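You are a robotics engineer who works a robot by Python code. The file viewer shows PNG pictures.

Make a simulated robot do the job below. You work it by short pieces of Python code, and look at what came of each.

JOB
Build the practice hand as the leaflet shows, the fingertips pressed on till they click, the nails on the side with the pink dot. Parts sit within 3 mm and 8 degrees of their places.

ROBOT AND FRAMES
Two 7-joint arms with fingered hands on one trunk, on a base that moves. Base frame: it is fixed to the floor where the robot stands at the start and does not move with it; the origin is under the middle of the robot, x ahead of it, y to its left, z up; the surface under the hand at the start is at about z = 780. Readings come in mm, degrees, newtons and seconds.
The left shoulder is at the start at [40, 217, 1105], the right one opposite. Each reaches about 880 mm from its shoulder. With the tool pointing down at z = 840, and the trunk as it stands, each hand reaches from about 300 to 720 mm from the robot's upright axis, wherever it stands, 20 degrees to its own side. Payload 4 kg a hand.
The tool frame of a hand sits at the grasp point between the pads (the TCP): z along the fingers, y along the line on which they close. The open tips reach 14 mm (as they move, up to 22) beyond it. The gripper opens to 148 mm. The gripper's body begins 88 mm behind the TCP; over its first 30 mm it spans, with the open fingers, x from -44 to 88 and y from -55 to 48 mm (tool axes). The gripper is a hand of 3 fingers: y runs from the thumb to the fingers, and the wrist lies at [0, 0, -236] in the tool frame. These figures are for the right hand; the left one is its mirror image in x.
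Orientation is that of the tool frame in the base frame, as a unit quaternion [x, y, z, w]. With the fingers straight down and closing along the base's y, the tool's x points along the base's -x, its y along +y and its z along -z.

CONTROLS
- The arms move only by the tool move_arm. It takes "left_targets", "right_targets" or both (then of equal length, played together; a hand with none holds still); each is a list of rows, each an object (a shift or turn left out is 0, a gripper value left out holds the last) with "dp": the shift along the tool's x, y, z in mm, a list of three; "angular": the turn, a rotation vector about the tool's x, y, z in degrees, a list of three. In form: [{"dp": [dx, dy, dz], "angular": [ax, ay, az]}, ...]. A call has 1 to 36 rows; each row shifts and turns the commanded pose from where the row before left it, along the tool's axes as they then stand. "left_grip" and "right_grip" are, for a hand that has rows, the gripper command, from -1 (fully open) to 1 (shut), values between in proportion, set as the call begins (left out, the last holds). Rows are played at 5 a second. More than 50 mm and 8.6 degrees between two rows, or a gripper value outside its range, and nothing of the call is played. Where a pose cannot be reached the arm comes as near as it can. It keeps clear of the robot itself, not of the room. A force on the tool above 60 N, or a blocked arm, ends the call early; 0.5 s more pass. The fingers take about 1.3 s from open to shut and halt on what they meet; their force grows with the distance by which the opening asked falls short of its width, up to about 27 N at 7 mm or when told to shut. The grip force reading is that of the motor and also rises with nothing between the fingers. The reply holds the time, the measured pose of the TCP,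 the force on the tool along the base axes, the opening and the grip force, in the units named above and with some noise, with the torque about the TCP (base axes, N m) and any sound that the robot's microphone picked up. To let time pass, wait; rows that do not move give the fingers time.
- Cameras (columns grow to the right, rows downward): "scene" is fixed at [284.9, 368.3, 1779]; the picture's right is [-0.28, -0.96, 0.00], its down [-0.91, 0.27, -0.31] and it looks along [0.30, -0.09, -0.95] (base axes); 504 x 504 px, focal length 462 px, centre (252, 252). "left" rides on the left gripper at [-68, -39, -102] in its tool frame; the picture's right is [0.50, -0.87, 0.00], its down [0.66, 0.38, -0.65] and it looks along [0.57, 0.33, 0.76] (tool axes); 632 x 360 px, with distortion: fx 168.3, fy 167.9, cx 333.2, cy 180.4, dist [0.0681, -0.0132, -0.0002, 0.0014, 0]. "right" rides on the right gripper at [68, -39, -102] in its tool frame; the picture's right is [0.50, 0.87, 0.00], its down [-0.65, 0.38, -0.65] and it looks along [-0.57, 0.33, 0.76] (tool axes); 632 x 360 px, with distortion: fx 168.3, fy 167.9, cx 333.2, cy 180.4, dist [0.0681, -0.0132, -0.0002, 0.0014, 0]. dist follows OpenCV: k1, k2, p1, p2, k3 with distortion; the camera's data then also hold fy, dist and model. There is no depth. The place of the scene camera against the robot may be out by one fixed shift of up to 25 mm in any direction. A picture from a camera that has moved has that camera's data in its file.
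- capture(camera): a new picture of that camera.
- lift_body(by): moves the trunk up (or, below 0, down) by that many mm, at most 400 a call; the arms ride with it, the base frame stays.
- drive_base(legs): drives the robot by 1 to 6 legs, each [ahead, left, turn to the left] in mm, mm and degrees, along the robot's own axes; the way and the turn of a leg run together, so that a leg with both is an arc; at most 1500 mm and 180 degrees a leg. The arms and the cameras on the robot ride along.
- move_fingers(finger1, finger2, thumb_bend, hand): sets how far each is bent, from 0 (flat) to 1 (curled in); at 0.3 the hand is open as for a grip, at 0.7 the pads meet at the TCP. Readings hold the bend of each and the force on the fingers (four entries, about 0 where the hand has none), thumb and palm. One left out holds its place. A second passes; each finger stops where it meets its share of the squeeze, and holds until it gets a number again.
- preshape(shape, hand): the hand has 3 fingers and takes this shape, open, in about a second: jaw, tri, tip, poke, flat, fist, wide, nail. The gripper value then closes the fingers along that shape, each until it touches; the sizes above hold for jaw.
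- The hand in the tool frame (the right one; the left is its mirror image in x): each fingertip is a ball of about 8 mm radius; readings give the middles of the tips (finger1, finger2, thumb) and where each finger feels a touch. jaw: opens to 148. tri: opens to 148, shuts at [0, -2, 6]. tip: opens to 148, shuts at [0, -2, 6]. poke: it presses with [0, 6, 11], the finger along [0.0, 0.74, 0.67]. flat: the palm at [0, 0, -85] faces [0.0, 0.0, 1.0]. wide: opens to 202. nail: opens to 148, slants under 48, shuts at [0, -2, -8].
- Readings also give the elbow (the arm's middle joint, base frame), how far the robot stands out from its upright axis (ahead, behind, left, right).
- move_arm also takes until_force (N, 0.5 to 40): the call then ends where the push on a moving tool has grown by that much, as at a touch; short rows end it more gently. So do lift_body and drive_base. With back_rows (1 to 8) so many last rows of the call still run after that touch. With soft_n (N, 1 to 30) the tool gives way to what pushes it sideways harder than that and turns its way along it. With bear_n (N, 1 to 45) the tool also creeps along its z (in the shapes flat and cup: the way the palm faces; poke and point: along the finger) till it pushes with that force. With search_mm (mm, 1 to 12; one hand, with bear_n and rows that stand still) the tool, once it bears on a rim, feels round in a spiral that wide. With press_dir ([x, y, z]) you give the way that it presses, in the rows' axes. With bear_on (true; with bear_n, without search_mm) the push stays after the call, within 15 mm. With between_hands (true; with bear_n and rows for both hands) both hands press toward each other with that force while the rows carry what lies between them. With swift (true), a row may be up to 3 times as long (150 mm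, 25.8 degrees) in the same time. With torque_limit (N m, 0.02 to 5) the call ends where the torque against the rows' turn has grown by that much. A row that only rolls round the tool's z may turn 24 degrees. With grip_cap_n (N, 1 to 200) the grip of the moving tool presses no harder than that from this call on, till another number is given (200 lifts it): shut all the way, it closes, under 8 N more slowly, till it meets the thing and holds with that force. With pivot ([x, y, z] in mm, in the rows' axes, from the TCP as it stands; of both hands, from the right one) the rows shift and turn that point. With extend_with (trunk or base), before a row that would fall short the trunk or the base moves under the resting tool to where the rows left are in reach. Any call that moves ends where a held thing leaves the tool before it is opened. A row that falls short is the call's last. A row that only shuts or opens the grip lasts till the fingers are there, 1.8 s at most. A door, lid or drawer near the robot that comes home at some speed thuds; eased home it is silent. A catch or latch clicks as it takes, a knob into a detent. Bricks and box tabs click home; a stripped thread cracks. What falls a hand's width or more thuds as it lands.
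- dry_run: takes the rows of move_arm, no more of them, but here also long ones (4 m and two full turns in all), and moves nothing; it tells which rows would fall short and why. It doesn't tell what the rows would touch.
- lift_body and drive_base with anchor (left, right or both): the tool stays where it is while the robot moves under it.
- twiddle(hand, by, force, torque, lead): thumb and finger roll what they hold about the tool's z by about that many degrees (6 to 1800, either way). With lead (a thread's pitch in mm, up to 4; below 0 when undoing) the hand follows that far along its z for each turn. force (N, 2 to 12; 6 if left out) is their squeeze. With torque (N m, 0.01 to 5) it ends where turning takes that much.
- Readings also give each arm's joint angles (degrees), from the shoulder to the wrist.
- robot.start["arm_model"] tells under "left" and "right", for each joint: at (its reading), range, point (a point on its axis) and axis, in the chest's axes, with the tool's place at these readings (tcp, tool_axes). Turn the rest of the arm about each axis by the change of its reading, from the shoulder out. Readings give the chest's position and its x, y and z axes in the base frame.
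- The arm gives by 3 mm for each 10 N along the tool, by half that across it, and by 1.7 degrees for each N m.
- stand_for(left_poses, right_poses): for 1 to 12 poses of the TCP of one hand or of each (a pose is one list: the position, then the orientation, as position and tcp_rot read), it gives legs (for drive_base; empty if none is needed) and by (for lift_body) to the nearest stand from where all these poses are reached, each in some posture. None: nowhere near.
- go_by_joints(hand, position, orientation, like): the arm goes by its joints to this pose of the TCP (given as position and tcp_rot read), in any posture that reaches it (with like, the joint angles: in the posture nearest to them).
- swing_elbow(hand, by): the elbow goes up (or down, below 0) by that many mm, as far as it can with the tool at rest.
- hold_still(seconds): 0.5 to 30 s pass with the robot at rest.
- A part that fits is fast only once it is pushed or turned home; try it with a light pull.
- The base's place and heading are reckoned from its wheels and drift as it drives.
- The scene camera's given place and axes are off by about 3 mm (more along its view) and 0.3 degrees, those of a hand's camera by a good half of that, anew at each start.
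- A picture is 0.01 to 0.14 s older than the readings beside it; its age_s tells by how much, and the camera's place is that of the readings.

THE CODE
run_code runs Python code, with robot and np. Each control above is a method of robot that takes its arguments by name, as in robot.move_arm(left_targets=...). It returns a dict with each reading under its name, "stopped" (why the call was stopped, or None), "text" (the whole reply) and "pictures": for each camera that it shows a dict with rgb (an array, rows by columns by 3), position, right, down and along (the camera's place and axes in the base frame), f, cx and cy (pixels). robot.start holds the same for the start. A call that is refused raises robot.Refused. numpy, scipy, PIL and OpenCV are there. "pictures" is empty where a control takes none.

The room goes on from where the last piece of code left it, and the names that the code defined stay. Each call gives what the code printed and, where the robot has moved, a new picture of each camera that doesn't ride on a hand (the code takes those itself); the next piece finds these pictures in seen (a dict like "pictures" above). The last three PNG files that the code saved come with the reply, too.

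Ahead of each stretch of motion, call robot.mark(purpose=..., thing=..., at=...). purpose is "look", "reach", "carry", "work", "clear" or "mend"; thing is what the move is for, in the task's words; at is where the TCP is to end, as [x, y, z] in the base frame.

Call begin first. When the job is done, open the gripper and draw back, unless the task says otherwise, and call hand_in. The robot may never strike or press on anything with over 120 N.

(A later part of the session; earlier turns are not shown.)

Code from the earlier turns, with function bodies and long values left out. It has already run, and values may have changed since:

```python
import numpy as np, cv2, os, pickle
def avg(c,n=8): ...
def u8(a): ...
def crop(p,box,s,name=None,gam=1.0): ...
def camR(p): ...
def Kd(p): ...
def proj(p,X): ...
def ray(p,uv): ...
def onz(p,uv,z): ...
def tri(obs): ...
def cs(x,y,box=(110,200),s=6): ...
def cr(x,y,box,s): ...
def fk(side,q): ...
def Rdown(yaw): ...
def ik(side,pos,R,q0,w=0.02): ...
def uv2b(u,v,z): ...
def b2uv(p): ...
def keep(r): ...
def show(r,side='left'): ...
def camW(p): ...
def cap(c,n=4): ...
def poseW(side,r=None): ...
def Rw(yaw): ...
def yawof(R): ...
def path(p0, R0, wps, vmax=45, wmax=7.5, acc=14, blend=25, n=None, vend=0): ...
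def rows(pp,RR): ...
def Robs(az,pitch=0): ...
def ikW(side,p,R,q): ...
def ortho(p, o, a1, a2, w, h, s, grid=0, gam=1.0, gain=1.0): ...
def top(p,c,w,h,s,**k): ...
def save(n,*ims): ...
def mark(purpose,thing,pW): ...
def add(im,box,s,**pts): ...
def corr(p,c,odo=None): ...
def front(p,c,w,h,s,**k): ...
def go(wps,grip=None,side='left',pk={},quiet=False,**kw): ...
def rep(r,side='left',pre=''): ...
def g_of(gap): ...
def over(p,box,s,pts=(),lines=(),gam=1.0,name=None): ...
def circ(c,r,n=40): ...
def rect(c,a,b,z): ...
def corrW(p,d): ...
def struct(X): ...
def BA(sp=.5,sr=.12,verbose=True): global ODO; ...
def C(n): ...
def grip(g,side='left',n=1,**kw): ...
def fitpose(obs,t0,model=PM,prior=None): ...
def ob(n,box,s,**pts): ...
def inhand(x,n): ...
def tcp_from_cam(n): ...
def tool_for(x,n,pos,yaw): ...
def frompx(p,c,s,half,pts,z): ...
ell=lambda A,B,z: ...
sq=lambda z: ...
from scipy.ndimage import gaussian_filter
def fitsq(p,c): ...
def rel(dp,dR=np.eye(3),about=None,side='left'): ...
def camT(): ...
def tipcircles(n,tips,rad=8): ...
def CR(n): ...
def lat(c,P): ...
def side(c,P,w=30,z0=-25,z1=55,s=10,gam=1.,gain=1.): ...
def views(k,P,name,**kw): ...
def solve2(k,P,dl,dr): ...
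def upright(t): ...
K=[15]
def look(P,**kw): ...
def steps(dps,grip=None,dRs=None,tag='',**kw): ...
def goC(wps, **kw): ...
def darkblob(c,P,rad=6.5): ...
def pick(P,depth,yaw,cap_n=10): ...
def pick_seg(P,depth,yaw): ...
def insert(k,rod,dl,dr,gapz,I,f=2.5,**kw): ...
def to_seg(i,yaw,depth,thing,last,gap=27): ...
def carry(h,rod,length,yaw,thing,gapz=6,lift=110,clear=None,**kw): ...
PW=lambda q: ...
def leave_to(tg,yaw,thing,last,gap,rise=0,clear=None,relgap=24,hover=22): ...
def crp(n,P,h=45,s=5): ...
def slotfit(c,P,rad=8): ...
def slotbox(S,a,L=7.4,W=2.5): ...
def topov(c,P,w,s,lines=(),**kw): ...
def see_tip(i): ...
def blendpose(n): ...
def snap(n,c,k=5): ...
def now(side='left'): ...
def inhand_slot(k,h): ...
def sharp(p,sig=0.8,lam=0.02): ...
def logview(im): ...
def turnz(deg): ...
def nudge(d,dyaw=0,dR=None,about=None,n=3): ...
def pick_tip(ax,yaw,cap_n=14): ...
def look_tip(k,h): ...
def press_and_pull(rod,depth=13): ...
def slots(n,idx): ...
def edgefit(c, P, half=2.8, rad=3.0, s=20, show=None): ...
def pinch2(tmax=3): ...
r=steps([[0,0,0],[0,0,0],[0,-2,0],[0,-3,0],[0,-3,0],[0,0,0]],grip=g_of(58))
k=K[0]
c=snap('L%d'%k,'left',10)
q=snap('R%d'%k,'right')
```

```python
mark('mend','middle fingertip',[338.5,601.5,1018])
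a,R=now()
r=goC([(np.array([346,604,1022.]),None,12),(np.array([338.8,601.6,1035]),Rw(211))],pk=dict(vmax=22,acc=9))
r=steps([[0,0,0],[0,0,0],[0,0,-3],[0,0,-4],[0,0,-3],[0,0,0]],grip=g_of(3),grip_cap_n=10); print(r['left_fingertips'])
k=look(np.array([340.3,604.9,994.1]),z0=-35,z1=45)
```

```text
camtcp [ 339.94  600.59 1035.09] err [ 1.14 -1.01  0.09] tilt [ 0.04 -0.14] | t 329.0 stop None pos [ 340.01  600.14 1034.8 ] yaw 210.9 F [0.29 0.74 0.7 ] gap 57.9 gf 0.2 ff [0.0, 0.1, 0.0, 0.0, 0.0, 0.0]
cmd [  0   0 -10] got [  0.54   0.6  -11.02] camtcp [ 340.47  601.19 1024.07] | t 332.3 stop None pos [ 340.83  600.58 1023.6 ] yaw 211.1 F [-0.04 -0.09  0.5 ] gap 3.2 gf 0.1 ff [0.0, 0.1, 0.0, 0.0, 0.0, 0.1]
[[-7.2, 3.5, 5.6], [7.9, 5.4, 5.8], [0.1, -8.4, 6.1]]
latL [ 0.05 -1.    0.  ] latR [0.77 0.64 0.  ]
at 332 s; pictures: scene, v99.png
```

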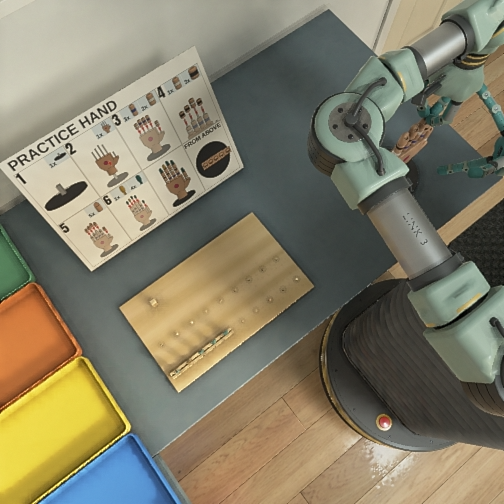

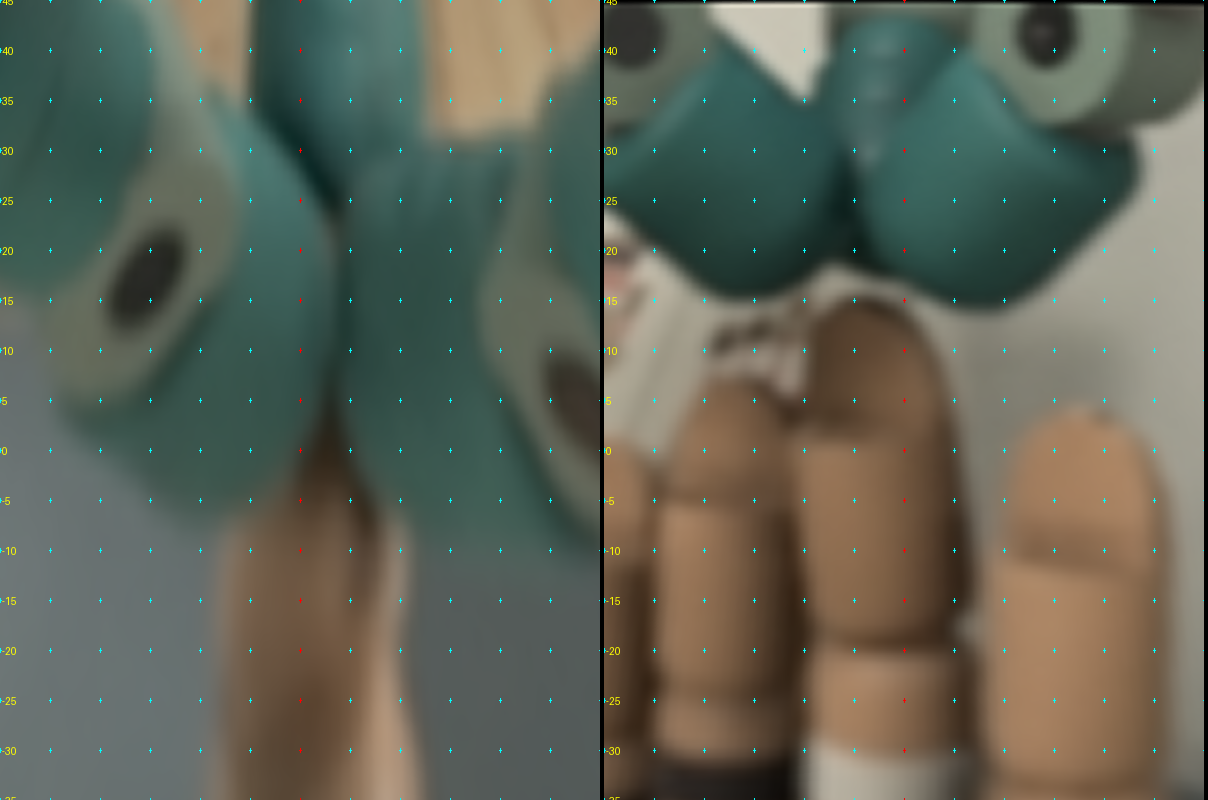

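```python
mark('mend','middle fingertip',[342,606,1014])
r=steps([[-.3,0,-2]]*4,until_force=1.5); print(r['left_fingertips'])
r=steps([[.5,1.5,-.7]]*4+[[0,0,0]]*2,until_force=8); print(r['left_fingertips'])
k=look(np.array([340.3,604.9,994.1]),z0=-35,z1=45)
```

```text
cmd [-1.2  0.  -8. ] got [-0.84 -0.25 -5.29] camtcp [ 339.63  600.94 1018.78] | t 333.9 stop stopped in row 4 (left hand): the force on the tool changed by as much as was asked; the commanded pose now lies on the row's line, as far along as the tool got pos [ 339.43  601.66 1018.6 ] yaw 210.9 F [-0.41  0.05  0.8 ] gap 2.6 gf 0.0 ff [0.0, 0.5, 0.0, 0.1, 0.5, 0.1]
    >> left_touch: [-, [4.0, 1.7, 12.1], [-0.1, -3.4, 11.2]]
    >> stopped in row 4 (left hand): the force on the tool changed by as much as was asked; the commanded pose now lies on the row's line, as far along as the tool got
[[-7.2, 3.5, 5.6], [7.9, 5.4, 5.8], [0.1, -8.4, 6.1]]
cmd [ 2.   6.  -2.8] got [ 0.4   3.44 -1.44] camtcp [ 340.03  604.39 1017.34] | t 335.2 stop None pos [ 340.76  603.4  1017.2 ] yaw 210.9 F [0.33 0.3  3.  ] gap 3.1 gf 0.0 ff [0.4, 1.5, 0.0, 0.0, 1.1, 0.0]
    >> left_mean force: [0.25, 0.15, 2.53]
    >> left_touch: [[-3.6, 0.2, 9.7], [1.9, 2.6, 10.0], [-1.3, -3.6, 10.5]]
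    >> right_mean force: [0.13, -0.36, 0.27]
[[-9.1, 5.2, 5.6], [7.9, 5.4, 5.8], [0.1, -8.4, 6.1]]
latL [ 0.01 -1.    0.  ] latR [0.77 0.64 0.  ]
at 335 s; pictures: scene, v100.png
```

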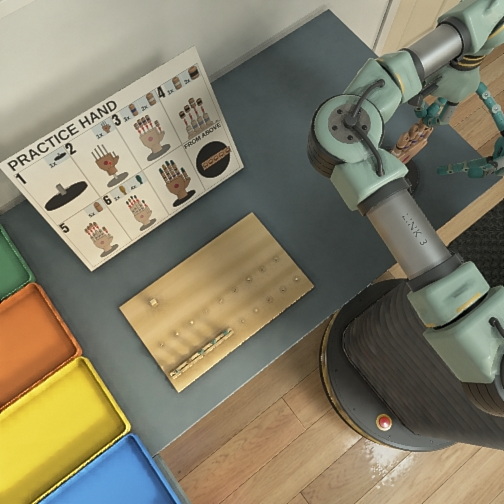

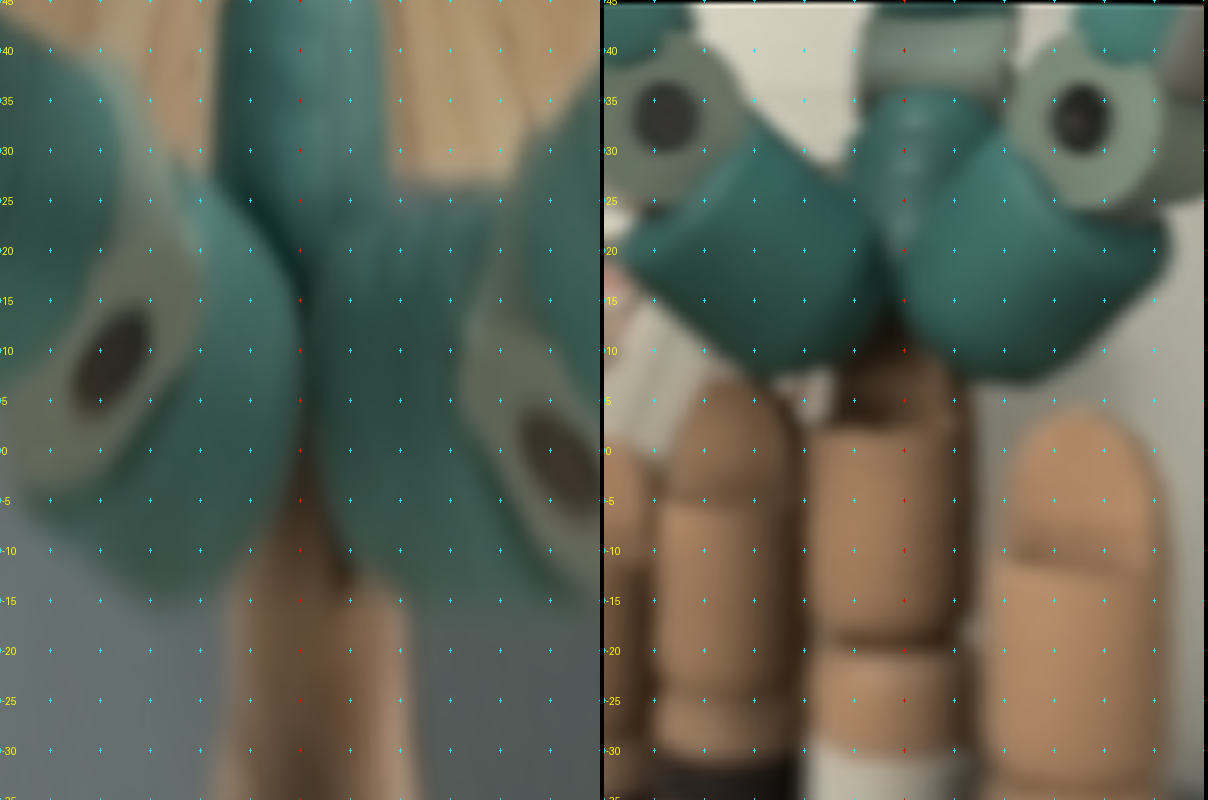

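```python
mark('mend','middle fingertip',[340,604.5,1013])
r=steps([[0,.1,-1.2]]*8,until_force=10); print(r['left_fingertips'])
k=look(np.array([340.3,604.9,994.1]),z0=-35,z1=45)
```

```text
cmd [ 0.   0.8 -9.6] got [ 0.45  2.68 -4.96] camtcp [ 340.48  607.07 1012.38] | t 337.1 stop None pos [ 340.91  606.78 1012.  ] yaw 210.9 F [ 1.43  0.08 10.8 ] gap 3.4 gf 0.0 ff [2.9, 5.4, 0.0, 0.1, 4.7, 0.0]
    >> left_touch: [[-5.1, 0.2, 6.7], [4.0, 3.0, 8.7], [-1.2, -5.8, 7.7]]
[[-9.1, 5.2, 5.6], [8.8, 5.6, 7.3], [0.2, -9.7, 6.7]]
latL [-0.02 -1.    0.  ] latR [0.77 0.64 0.  ]
at 337 s; pictures: scene, v101.png
```

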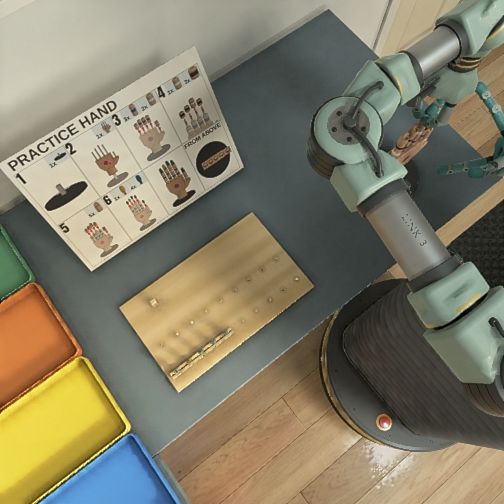

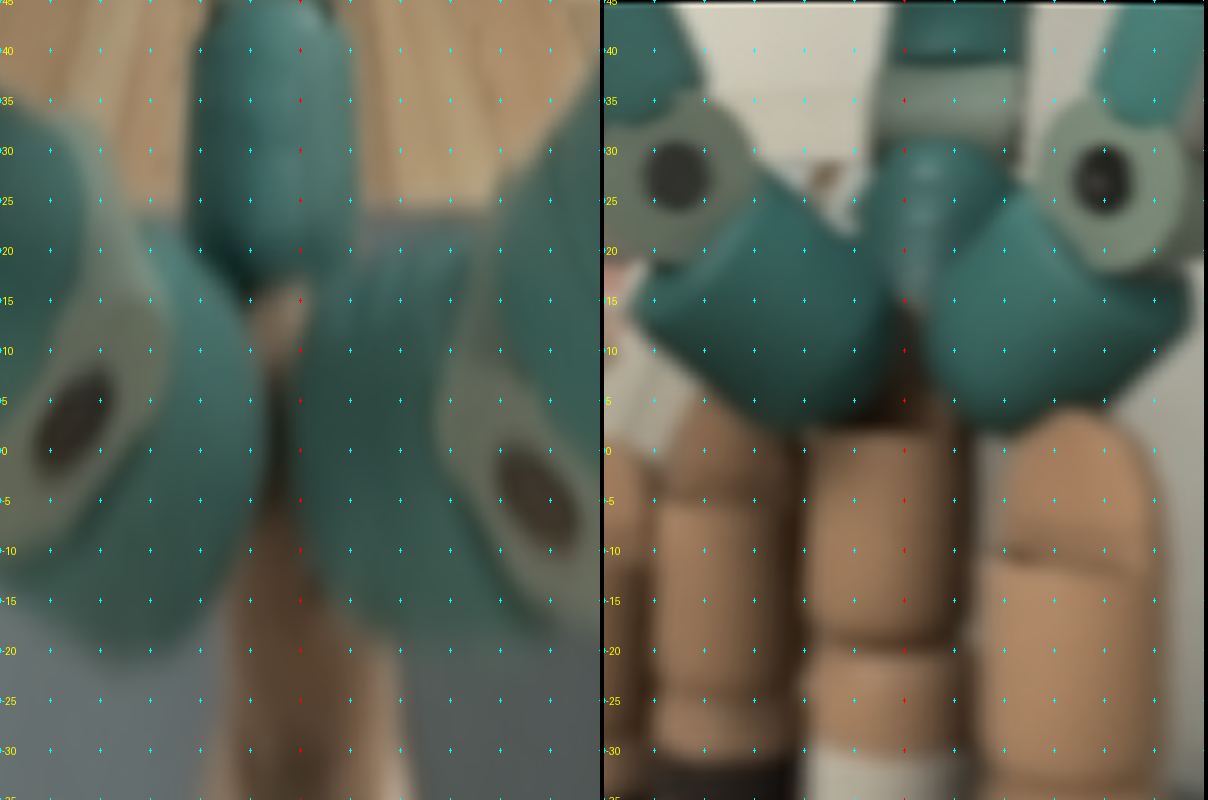

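```python
q=snap('R101','right',16)
box=(305,55,360,115)
save('b101.png',*[crop(sharp(C(n)),box,8,gam=.7) for n in ('R95','R100','R101')])
for n in ('R90','R95','R98','R99','R100','R101'):
    a=C(n)['rgb'].astype(float).mean(2); print(n,np.round(a[62:104,331:335].mean(1)).astype(int).tolist())
```

```text
R90 [131, 131, 130, 129, 128, 125, 120, 115, 110, 107, 108, 112, 118, 122, 122, 121, 120, 119, 119, 118, 117, 116, 116, 115, 114, 113, 111, 110, 108, 107, 106, 104, 103, 100, 94, 86, 86, 98, 110, 115, 114, 113]
R95 [126, 125, 124, 122, 121, 119, 114, 108, 103, 101, 102, 105, 109, 110, 110, 110, 109, 110, 110, 109, 107, 106, 105, 104, 103, 101, 100, 99, 98, 97, 96, 94, 92, 87, 79, 75, 87, 104, 113, 113, 110, 106]
R98 [122, 120, 119, 117, 116, 114, 111, 108, 108, 112, 112, 104, 96, 92, 91, 91, 91, 91, 91, 91, 92, 91, 91, 91, 90, 89, 88, 88, 88, 88, 87, 85, 81, 75, 64, 62, 85, 112, 123, 122, 117, 113]
R99 [85, 87, 89, 91, 92, 92, 91, 89, 88, 88, 88, 89, 90, 90, 90, 90, 90, 90, 91, 91, 91, 90, 90, 89, 89, 89, 88, 88, 87, 86, 86, 84, 81, 74, 63, 60, 81, 106, 118, 118, 113, 110]
R100 [42, 49, 56, 60, 61, 59, 57, 57, 63, 78, 96, 106, 108, 109, 109, 110, 111, 112, 112, 112, 112, 111, 110, 109, 109, 108, 106, 105, 104, 103, 101, 98, 91, 80, 67, 64, 85, 111, 122, 122, 118, 114]
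R101 [30, 29, 28, 27, 27, 27, 26, 27, 30, 48, 75, 93, 100, 101, 102, 102, 103, 103, 104, 105, 105, 105, 104, 105, 105, 104, 103, 101, 100, 98, 96, 93, 88, 80, 68, 63, 82, 107, 117, 117, 113, 110]
at 337 s; pictures: b101.png
```

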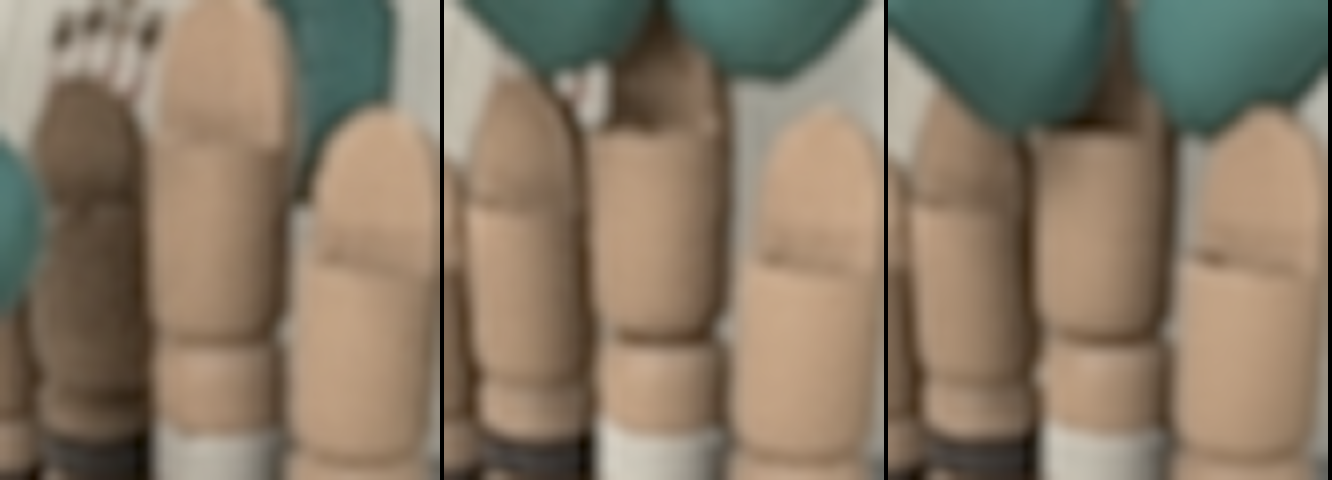

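```python
mark('mend','middle fingertip',[340.3,604.6,1016])
r=steps([[0,-.4,4],[0,-.5,5],[0,-.5,4],[0,0,1.5]])
r=grip(1,grip_cap_n=25)
k=look(np.array([340.3,604.9,994.1]),z0=-35,z1=45)
```

```text
cmd [ 0.  -1.4 14.5] got [1.48 0.84 7.49] camtcp [ 341.96  607.91 1019.87] | t 338.5 stop None pos [ 342.16  608.86 1019.3 ] yaw 211.1 F [0.33 0.3  0.7 ] gap 3.6 gf 0.1 ff [0.0, 0.0, 0.1, 0.0, 0.0, 0.0]
grip | t 339.3 stop None pos [ 342.18  608.64 1019.3 ] yaw 211.1 F [ 0.52 -0.31  0.6 ] gap 0.0 gf 5.9 ff [0.0, 0.0, 0.1, 0.0, 0.1, 0.0]
    >> left_mean force: [-0.24, 0.25, 0.3]
    >> right_mean force: [0.1, 0.17, -0.34]
   tips [[-5.7, 3.0, 6.3], [6.2, 2.7, 6.3], [0.2, -6.9, 6.4]]
latL [-0.03 -1.    0.  ] latR [0.77 0.64 0.  ]
at 339 s; pictures: scene, v102.png
```

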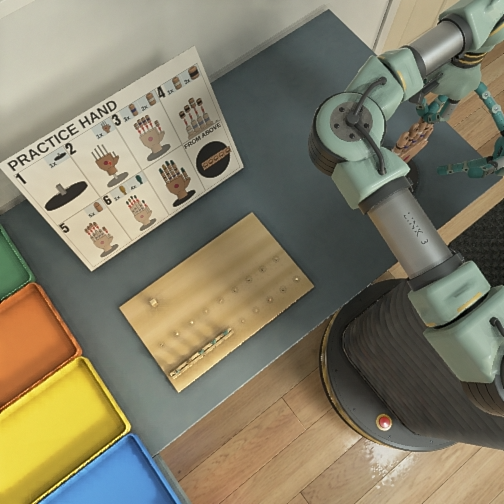

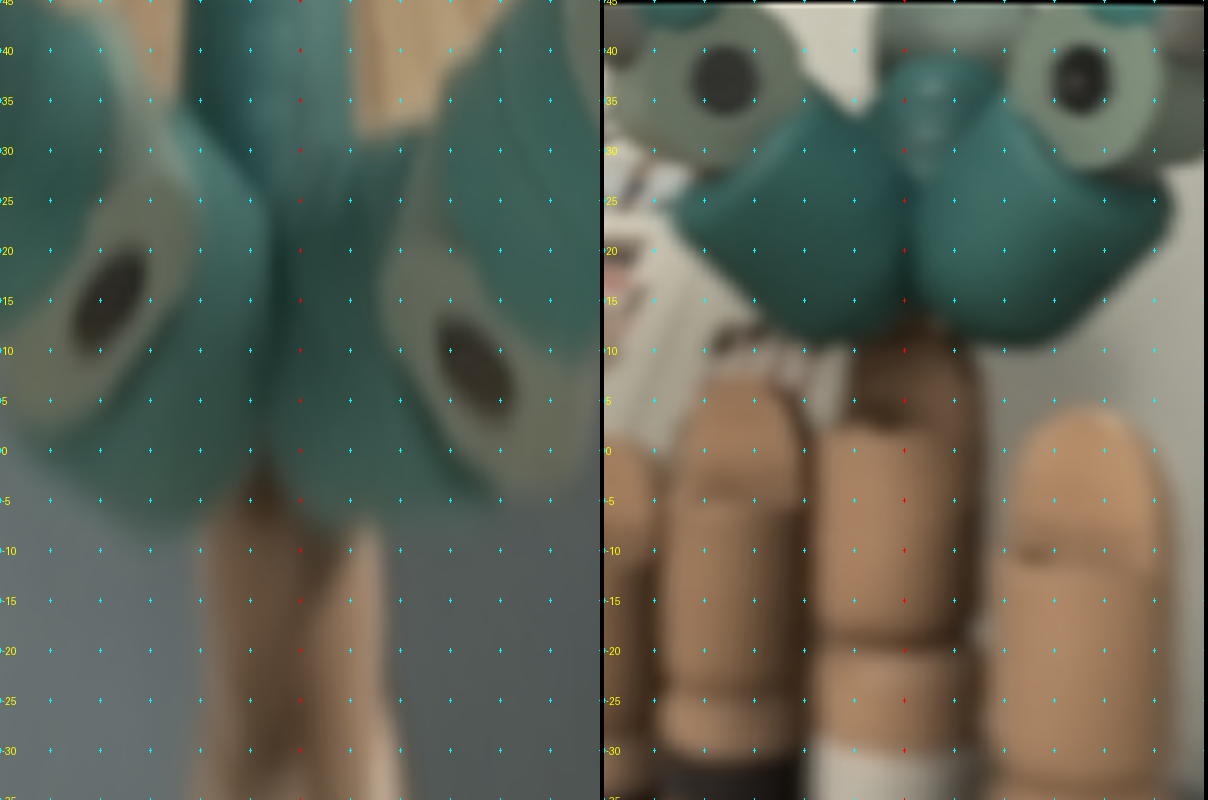

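```python
mark('mend','middle fingertip',[341,604.5,1023])
r=steps([[0,-.5,2],[0,-1,1.5],[0,-1,0],[0,0,0]],grip=g_of(30),grip_cap_n=14)
k=look(np.array([340.3,604.9,994.1]),z0=-35,z1=45)
c=snap('L%d'%k,'left',14); slots('L%d'%k,range(4)); save('a%d.png'%k,top(sharp(c),[330,603,996],45,20,14))
print(slotfit(sharp(c),np.array([340.3,601,996])))
```

```text
cmd [ 0.  -2.5  3.5] got [-1.41 -4.26  5.35] camtcp [ 340.56  603.42 1025.21] | t 340.2 stop None pos [ 340.91  603.23 1024.6 ] yaw 211.2 F [-0.43  0.81  0.2 ] gap 30.1 gf 0.1 ff [0.0, 0.0, 0.1, 0.0, 0.0, 0.0]
latL [ 0.03 -1.    0.  ] latR [0.77 0.64 0.  ]
L103 [(0, array([295.98, 600.32]), 3.3), (1, array([319.42, 600.31]), 6.4), (2, array([338.21, 600.45]), -4.3), (3, array([361.94, 599.8 ]), -1.5)] row -0.4556006582192266
(array([336.87, 600.54, 996.  ]), np.float64(-5.341577137282505), array([9.36, 2.14]))
at 340 s; pictures: scene, v103.png, a103.png
```

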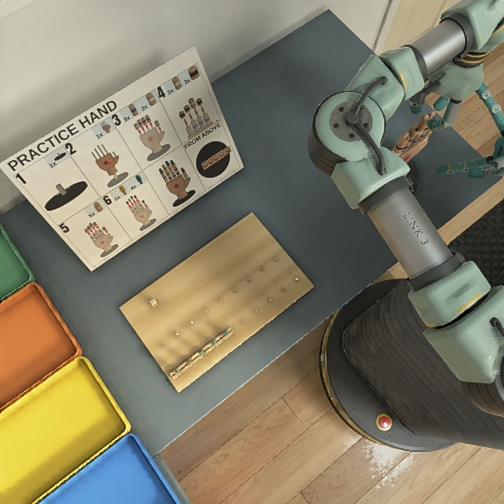

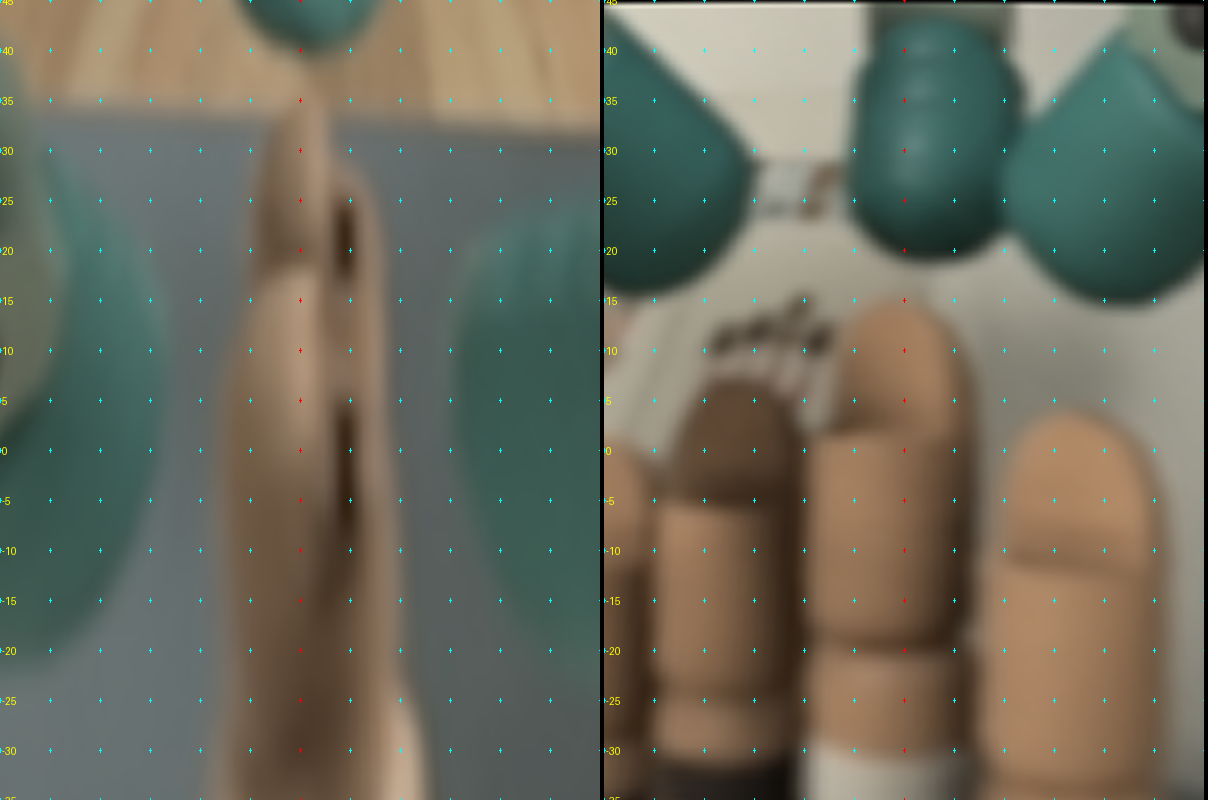

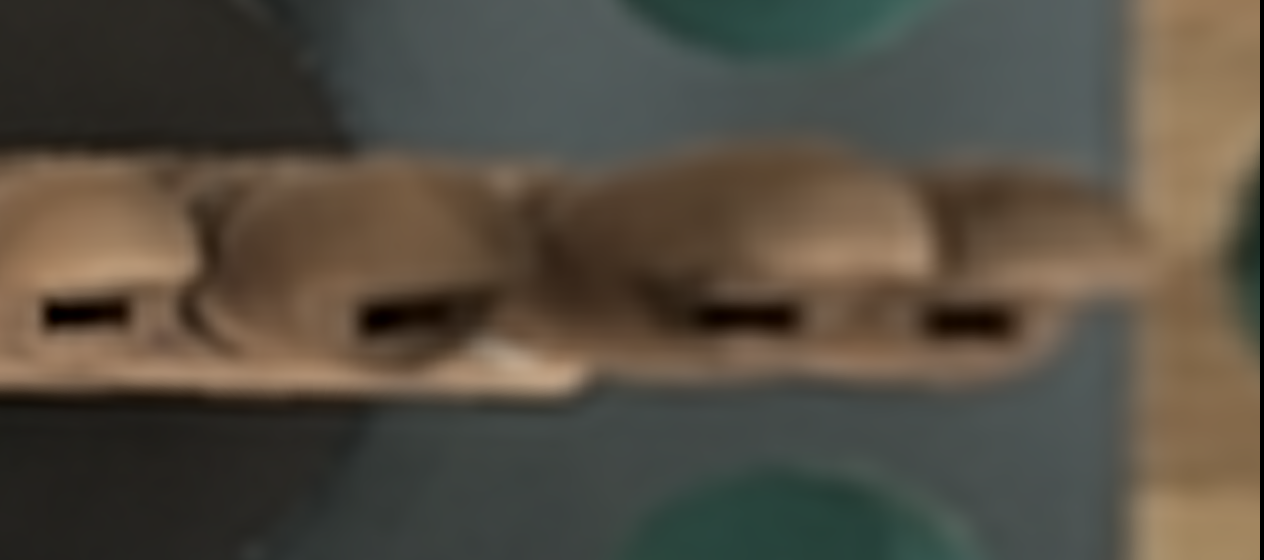

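```python
q=snap('R103','right',20)
box=(305,48,362,118)
save('b103.png',*[crop(sharp(C(n)),box,7,gam=.8) for n in ('R90','R95','R103')])
def topedge(n,x0,x1,y0,y1):
    a=C(n)['rgb'].astype(float); s=(a[...,0]-a[...,2])/(a.sum(2)+30); s=cv2.resize(s[y0:y1,x0:x1],None,fx=8,fy=8,interpolation=cv2.INTER_CUBIC)
    lo=np.median(s[:8]); hi=np.median(s[-12:,s.shape[1]//2-8:s.shape[1]//2+8]); m=s>(lo+hi)/2; t=np.where(m.any(0),m.argmax(0),999); i=np.argmin(gaussian_filter(t.astype(float),4)); return round(y0+t[i]/8,2),round(x0+i/8,1)
for n in ('R89','R90','R95','R98','R103'): print(n,topedge(n,328,340,50,62),topedge(n,348,359,63,75))
```

```text
R89 (np.float64(54.25), np.float64(333.6)) (np.float64(69.38), np.float64(353.4))
R90 (np.float64(54.25), np.float64(333.6)) (np.float64(69.5), np.float64(353.8))
R95 (np.float64(53.75), np.float64(332.6)) (np.float64(68.0), np.float64(353.4))
R98 (np.float64(52.5), np.float64(328.0)) (np.float64(68.62), np.float64(352.1))
R103 (np.float64(53.38), np.float64(332.2)) (np.float64(69.12), np.float64(352.1))
at 340 s; pictures: b103.png
```

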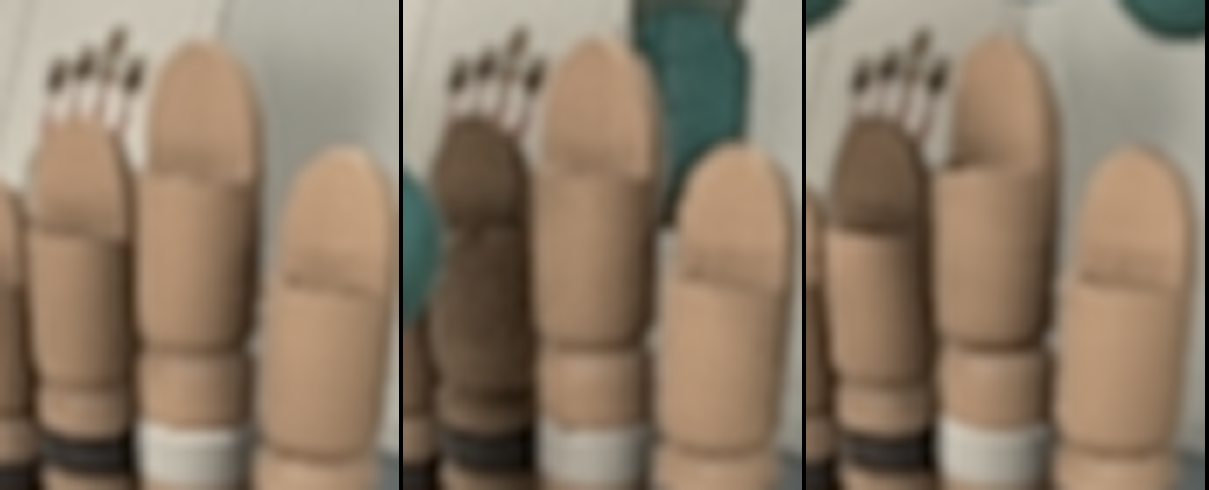

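```python
tg=np.array([332.8,604.3,997.5]); mark('mend','middle fingertip',tg)
r=goC([(np.array([333.5,604.3,1029]),Rw(271))],grip=g_of(44),pk=dict(vmax=30,acc=14))
r=keep(robot.move_fingers(thumb_bend=0.38,hand='left')); print(r['left_fingertips'],r['left_bend'])
```

```text
camtcp [ 333.86  603.96 1026.56] err [ 0.36 -0.34 -2.44] tilt [-0.3  -0.22] | t 343.0 stop None pos [ 333.46  603.69 1026.3 ] yaw 270.8 F [ 0.61 -0.35 -0.1 ] gap 43.6 gf 0.1 ff [0.0, 0.0, 0.0, 0.0, 0.0, 0.0]
[[-25.7, 14.8, 6.2], [26.3, 15.0, 6.1], [0.3, -68.8, 6.0]] [0.58, 0.58, 0.4]
at 344 s; pictures: scene
```

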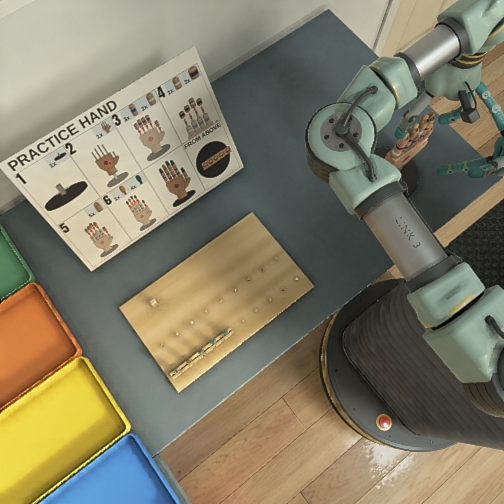

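```python
r=goC([(np.array([332.3,604.3,997.0]),Rw(270))],pk=dict(vmax=12,acc=6),still=1); print(r['left_fingertips'])
k=look(np.array([340.3,604.9,994.1]),z0=-35,z1=45)
c=snap('L%d'%k,'left',14); slots('L%d'%k,range(4)); save('a%d.png'%k,top(sharp(c),[330,603,994],45,20,14))
```

```text
camtcp [333.72 604.28 997.77] err [ 1.42 -0.02  0.77] tilt [-0.09 -0.03] | t 345.5 stop None pos [333.73 604.12 997.2 ] yaw 270.3 F [-0.47  0.18  0.5 ] gap 73.6 gf 0.1 ff [0.0, 0.1, 0.1, 0.0, 0.1, 0.1]
[[-25.7, 14.8, 6.2], [26.3, 15.0, 6.1], [0.3, -68.8, 6.0]]
latL [ 0.83 -0.56  0.  ] latR [0.77 0.64 0.  ]
L104 [(0, array([295.57, 598.14]), 4.2), (1, array([318.17, 597.87]), 4.9), (2, array([339.73, 598.87]), -1.7), (3, array([360.38, 598.59]), -5.2)] row 0.3903604937018823
at 345 s; pictures: scene, v104.png, a104.png
```

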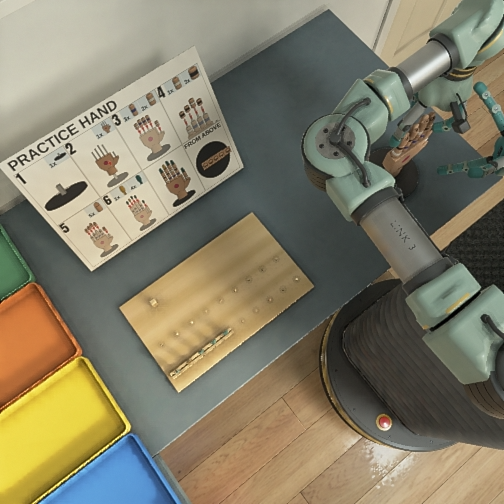

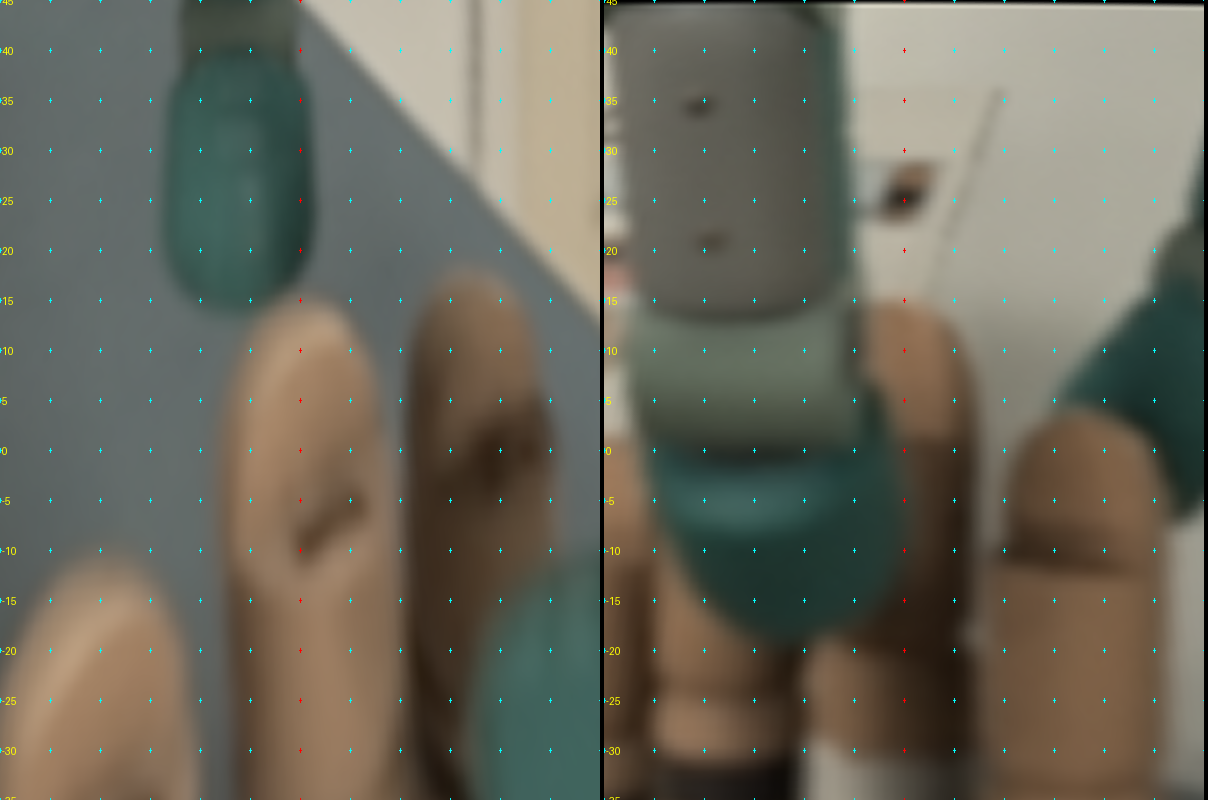

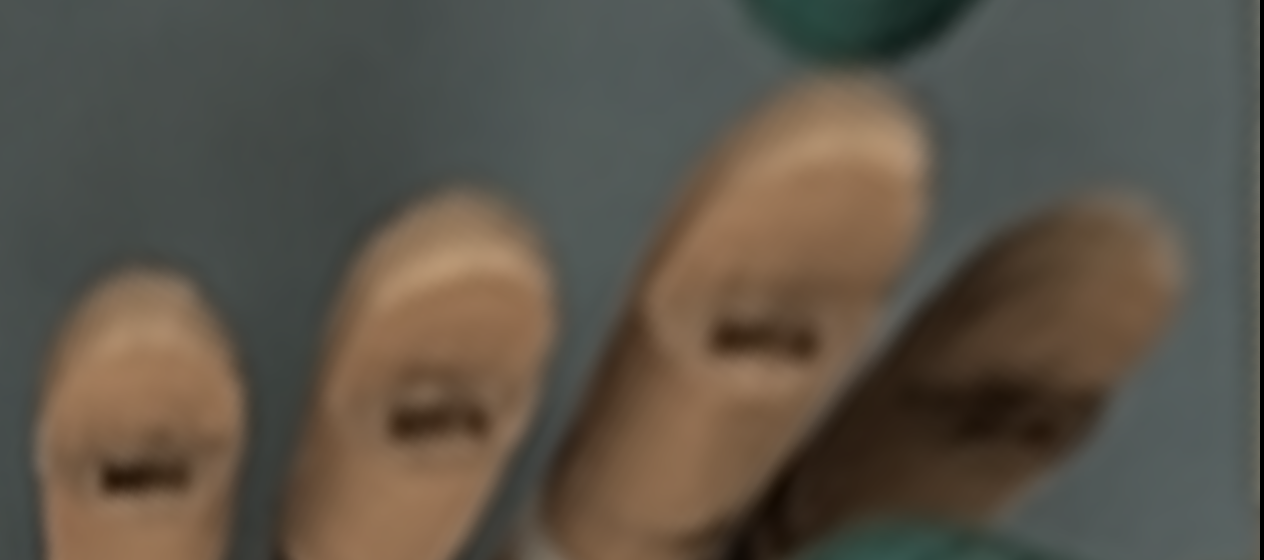

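```python
def pinch12(b=0.675,fmin=4.5):
    r=keep(robot.move_fingers(finger1=b,finger2=b,hand='left'))
    for i in range(5):
        f=r['left_finger forces']
        if min(f[0],f[1])>fmin: break
        r=keep(robot.hold_still(seconds=0.5))
    rep(r); print(r['left_fingertips'],r['left_bend']); return r
r=pinch12()
K[0]+=1; k=K[0]; c=snap('L%d'%k,'left',14); q=snap('R%d'%k,'right',8); slots('L%d'%k,range(3)); save('a%d.png'%k,top(sharp(c),[330,603,994],45,25,10),crop(q,(290,40,380,170),4))
```

```text
| t 347.4 stop None pos [333.23 604.21 997.7 ] yaw 270.3 F [ 0.63 -0.57  1.8 ] gap 63.3 gf 5.8 ff [6.7, 6.3, 0.0, 0.1, 0.1, 0.0]
    >> left_mean force: [0.3, -0.87, 1.64]
    >> left_touch: [[-7.4, 7.4, 8.5], [8.5, 6.8, 6.8], -]
    >> right_mean force: [-0.25, 0.2, 0.22]
[[-13.5, 8.6, 7.6], [12.9, 6.4, 6.4], [0.3, -68.8, 6.0]] [0.65, 0.66, 0.4]
L105 [(0, array([293.3, 599.5]), 3.8), (1, array([315.77, 599.8 ]), 7.0), (2, array([337.34, 600.54]), -1.9)] row 1.345615639535503
at 347 s; pictures: scene, a105.png
```

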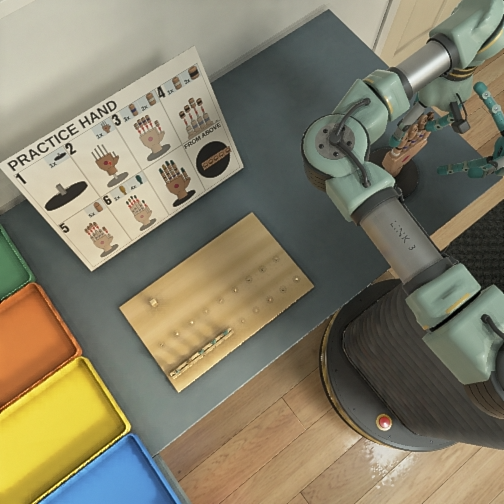

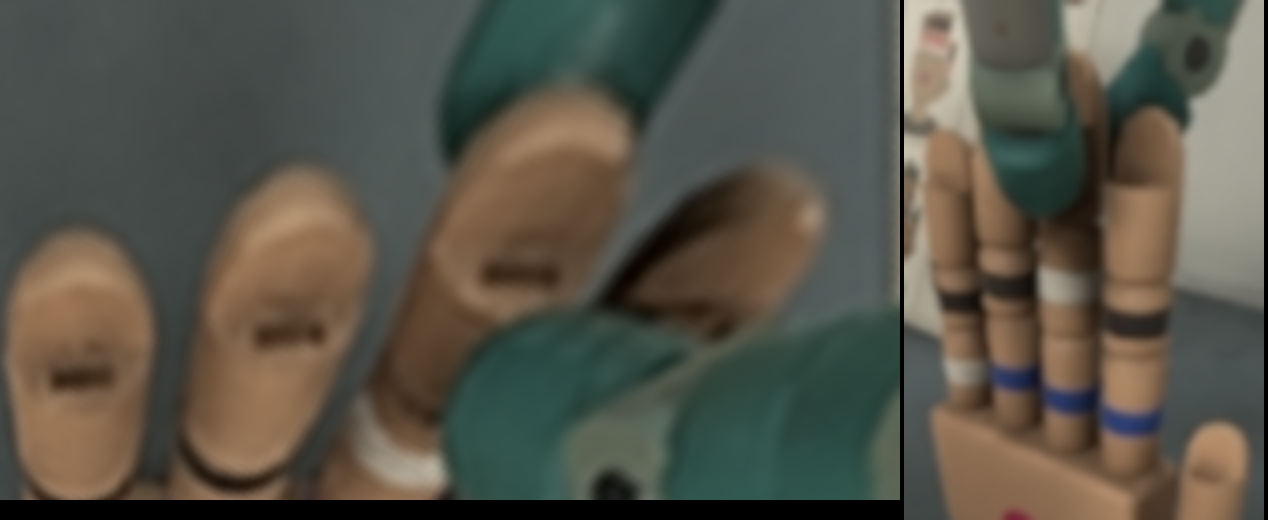

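```python
mark('work','middle fingertip',now()[0]+[0,0,3])
r=steps([[0.3,0,1.4]]*4+[[0,0,0]]*2); print(r['left_fingertips'])
K[0]+=1; k=K[0]; c=snap('L%d'%k,'left',14); q=snap('R%d'%k,'right',8); slots('L%d'%k,range(3)); save('a%d.png'%k,crop(C('R105'),(290,40,380,170),6),crop(q,(290,40,380,170),6))
```

```text
cmd [1.2 0.  5.6] got [ 1.08 -0.04  4.57] camtcp [ 334.    604.66 1002.82] | t 348.6 stop None pos [ 333.45  604.23 1002.2 ] yaw 270.3 F [-0.2  -0.78 -1.9 ] gap 63.8 gf 5.6 ff [5.5, 5.3, 0.1, 0.0, 0.0, 0.0]
    >> left_mean force: [0.1, 0.46, -2.19]
    >> left_touch: [[-8.0, 6.8, 8.2], [8.0, 6.0, 6.9], -]
    >> right_mean force: [0.05, 0.29, 0.29]
[[-13.5, 8.6, 7.6], [12.9, 6.4, 6.4], [0.3, -68.8, 6.0]]
L106 [(0, array([294.56, 600.92]), 6.0), (1, array([317.47, 601.37]), 5.8), (2, array([340.32, 602.43]), 1.2)] row 1.881833130879616
at 349 s; pictures: scene, a106.png
```

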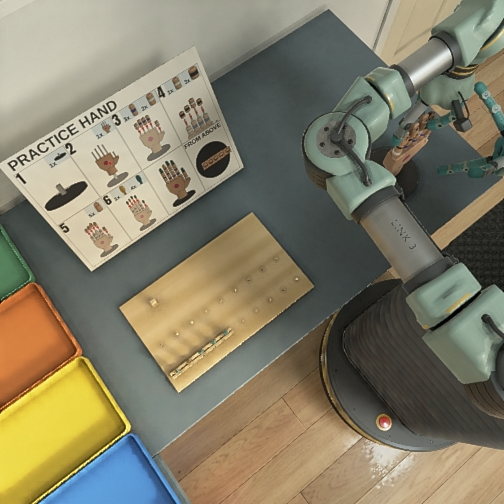

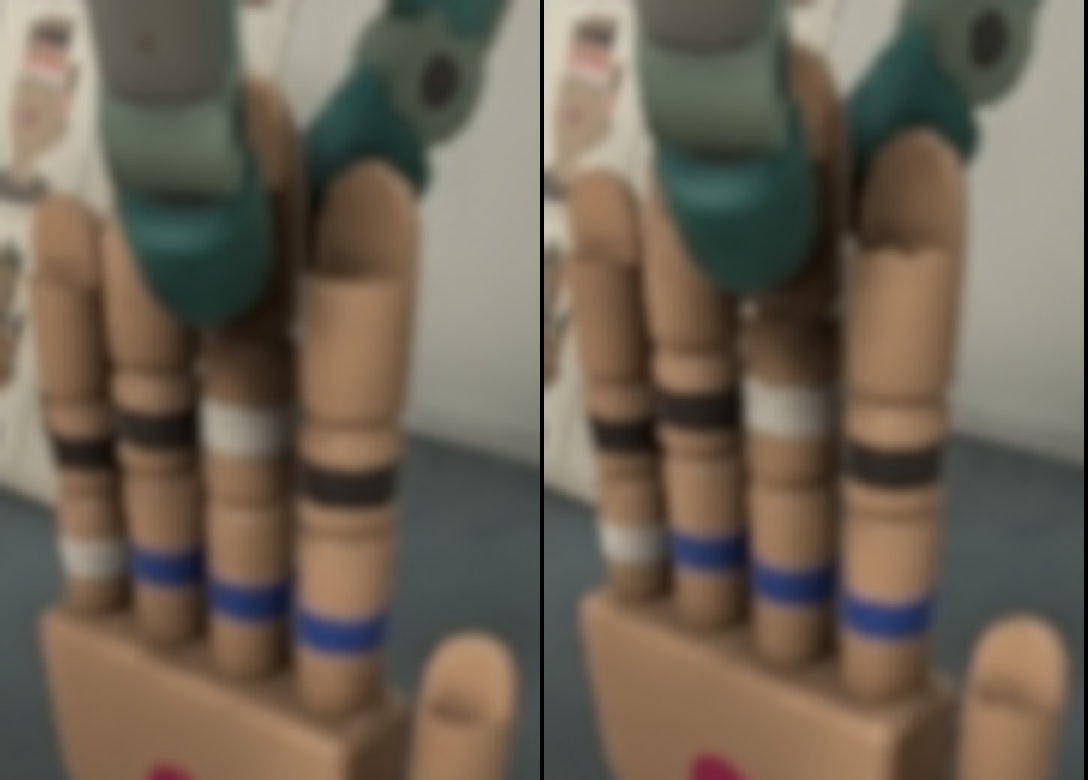

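```python
mark('work','middle fingertip',now()[0]+[0,0,-5])
r=steps([[0.1,0,-1.7]]*4+[[0,0,0]],until_force=7)
mark('clear','middle fingertip',now()[0])
r=keep(robot.move_fingers(finger1=0.58,finger2=0.58,hand='left')); rep(r); print(r['left_fingertips'],r['left_bend'])
K[0]+=1; k=K[0]; c=snap('L%d'%k,'left',14); q=snap('R%d'%k,'right',8); slots('L%d'%k,range(3)); save('a%d.png'%k,top(sharp(c),[330,603,994],45,25,10),crop(q,(290,40,380,170),4))
```

```text
cmd [ 0.4  0.  -6.8] got [ 0.47  0.94 -4.94] camtcp [334.47 605.6  997.88] | t 349.9 stop None pos [334.29 604.98 997.1 ] yaw 270.3 F [0.55 0.86 2.9 ] gap 63.8 gf 6.3 ff [6.2, 6.1, 0.1, 0.1, 0.0, 0.0]
    >> left_touch: [[-9.2, 8.0, 7.5], [7.7, 6.5, 6.8], -]
 | t 351.2 stop None pos [333.75 604.98 997.8 ] yaw 270.3 F [ 0.41  0.48 -0.1 ] gap 74.6 gf 0.1 ff [0.0, 0.0, 0.1, 0.0, 0.1, 0.1]
    >> left_mean force: [-0.05, -0.07, 0.3]
    >> right_mean force: [-0.1, -0.05, 0.13]
[[-27.6, 16.4, 5.5], [27.3, 15.9, 6.5], [0.3, -68.8, 6.0]] [0.57, 0.57, 0.4]
L107 [(0, array([295.83, 598.35]), 4.6), (1, array([318.75, 598.56]), 4.0), (2, array([340.27, 599.27]), -0.6)] row 1.187916476793082
at 351 s; pictures: scene, a107.png
```

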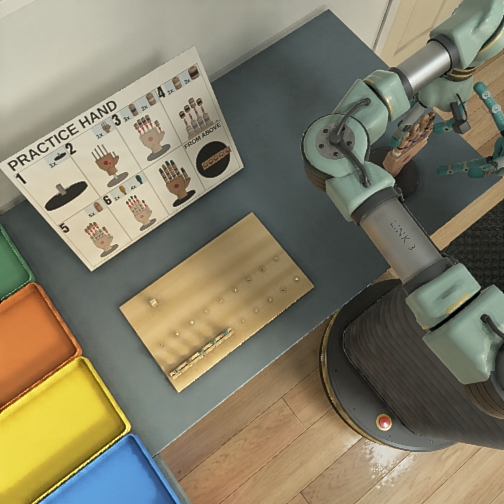

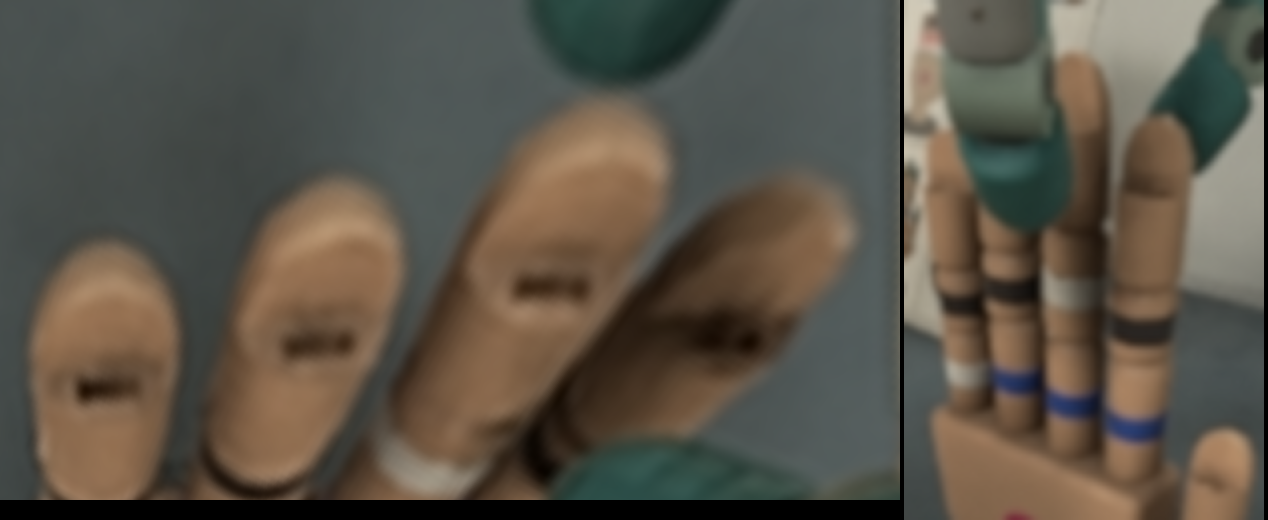

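```python
tg=np.array([311.3,604.2,988.0]); mark('mend','ring fingertip',tg)
r=goC([(tg,Rw(275))],pk=dict(vmax=12,acc=6),still=1)
K[0]+=1; k=K[0]; c0=snap('L%d'%k,'left',14); slots('L%d'%k,range(2))
r=pinch12()
K[0]+=1; k=K[0]; c=snap('L%d'%k,'left',14); q=snap('R%d'%k,'right',8); slots('L%d'%k,range(2)); save('a%d.png'%k,top(sharp(c0),[308,603,985],25,18,12),top(sharp(c),[308,603,985],25,18,12))
```

```text
camtcp [311.35 605.13 987.05] err [ 0.05  0.93 -0.95] tilt [0.42 0.02] | t 352.6 stop None pos [312.3  605.37 986.4 ] yaw 274.8 F [ 0.35  0.08 -0.3 ] gap 74.7 gf 0.0 ff [0.0, 0.1, 0.0, 0.1, 0.0, 0.1]
L108 [(0, array([296.06, 598.93]), 5.0), (1, array([318.7 , 599.13]), 2.9)] row 0.5014103004722628
 | t 354.4 stop None pos [312.58 605.26 986.5 ] yaw 274.8 F [ 0.15  0.37 -0.1 ] gap 62.7 gf 5.8 ff [6.0, 5.7, 0.0, 0.0, 0.1, 0.1]
    >> left_mean force: [0.35, -0.48, 0.4]
    >> left_touch: [[-7.6, 5.9, 6.7], [7.7, 6.2, 6.7], -]
    >> right_mean force: [0.14, -0.46, -0.51]
[[-13.2, 7.1, 7.1], [14.4, 6.7, 6.8], [0.3, -68.8, 6.0]] [0.66, 0.66, 0.4]
L109 [(0, array([293.33, 600.94]), 5.8), (1, array([315.99, 601.17]), 2.9)] row 0.5715422030524435
at 354 s; pictures: scene, a109.png
```

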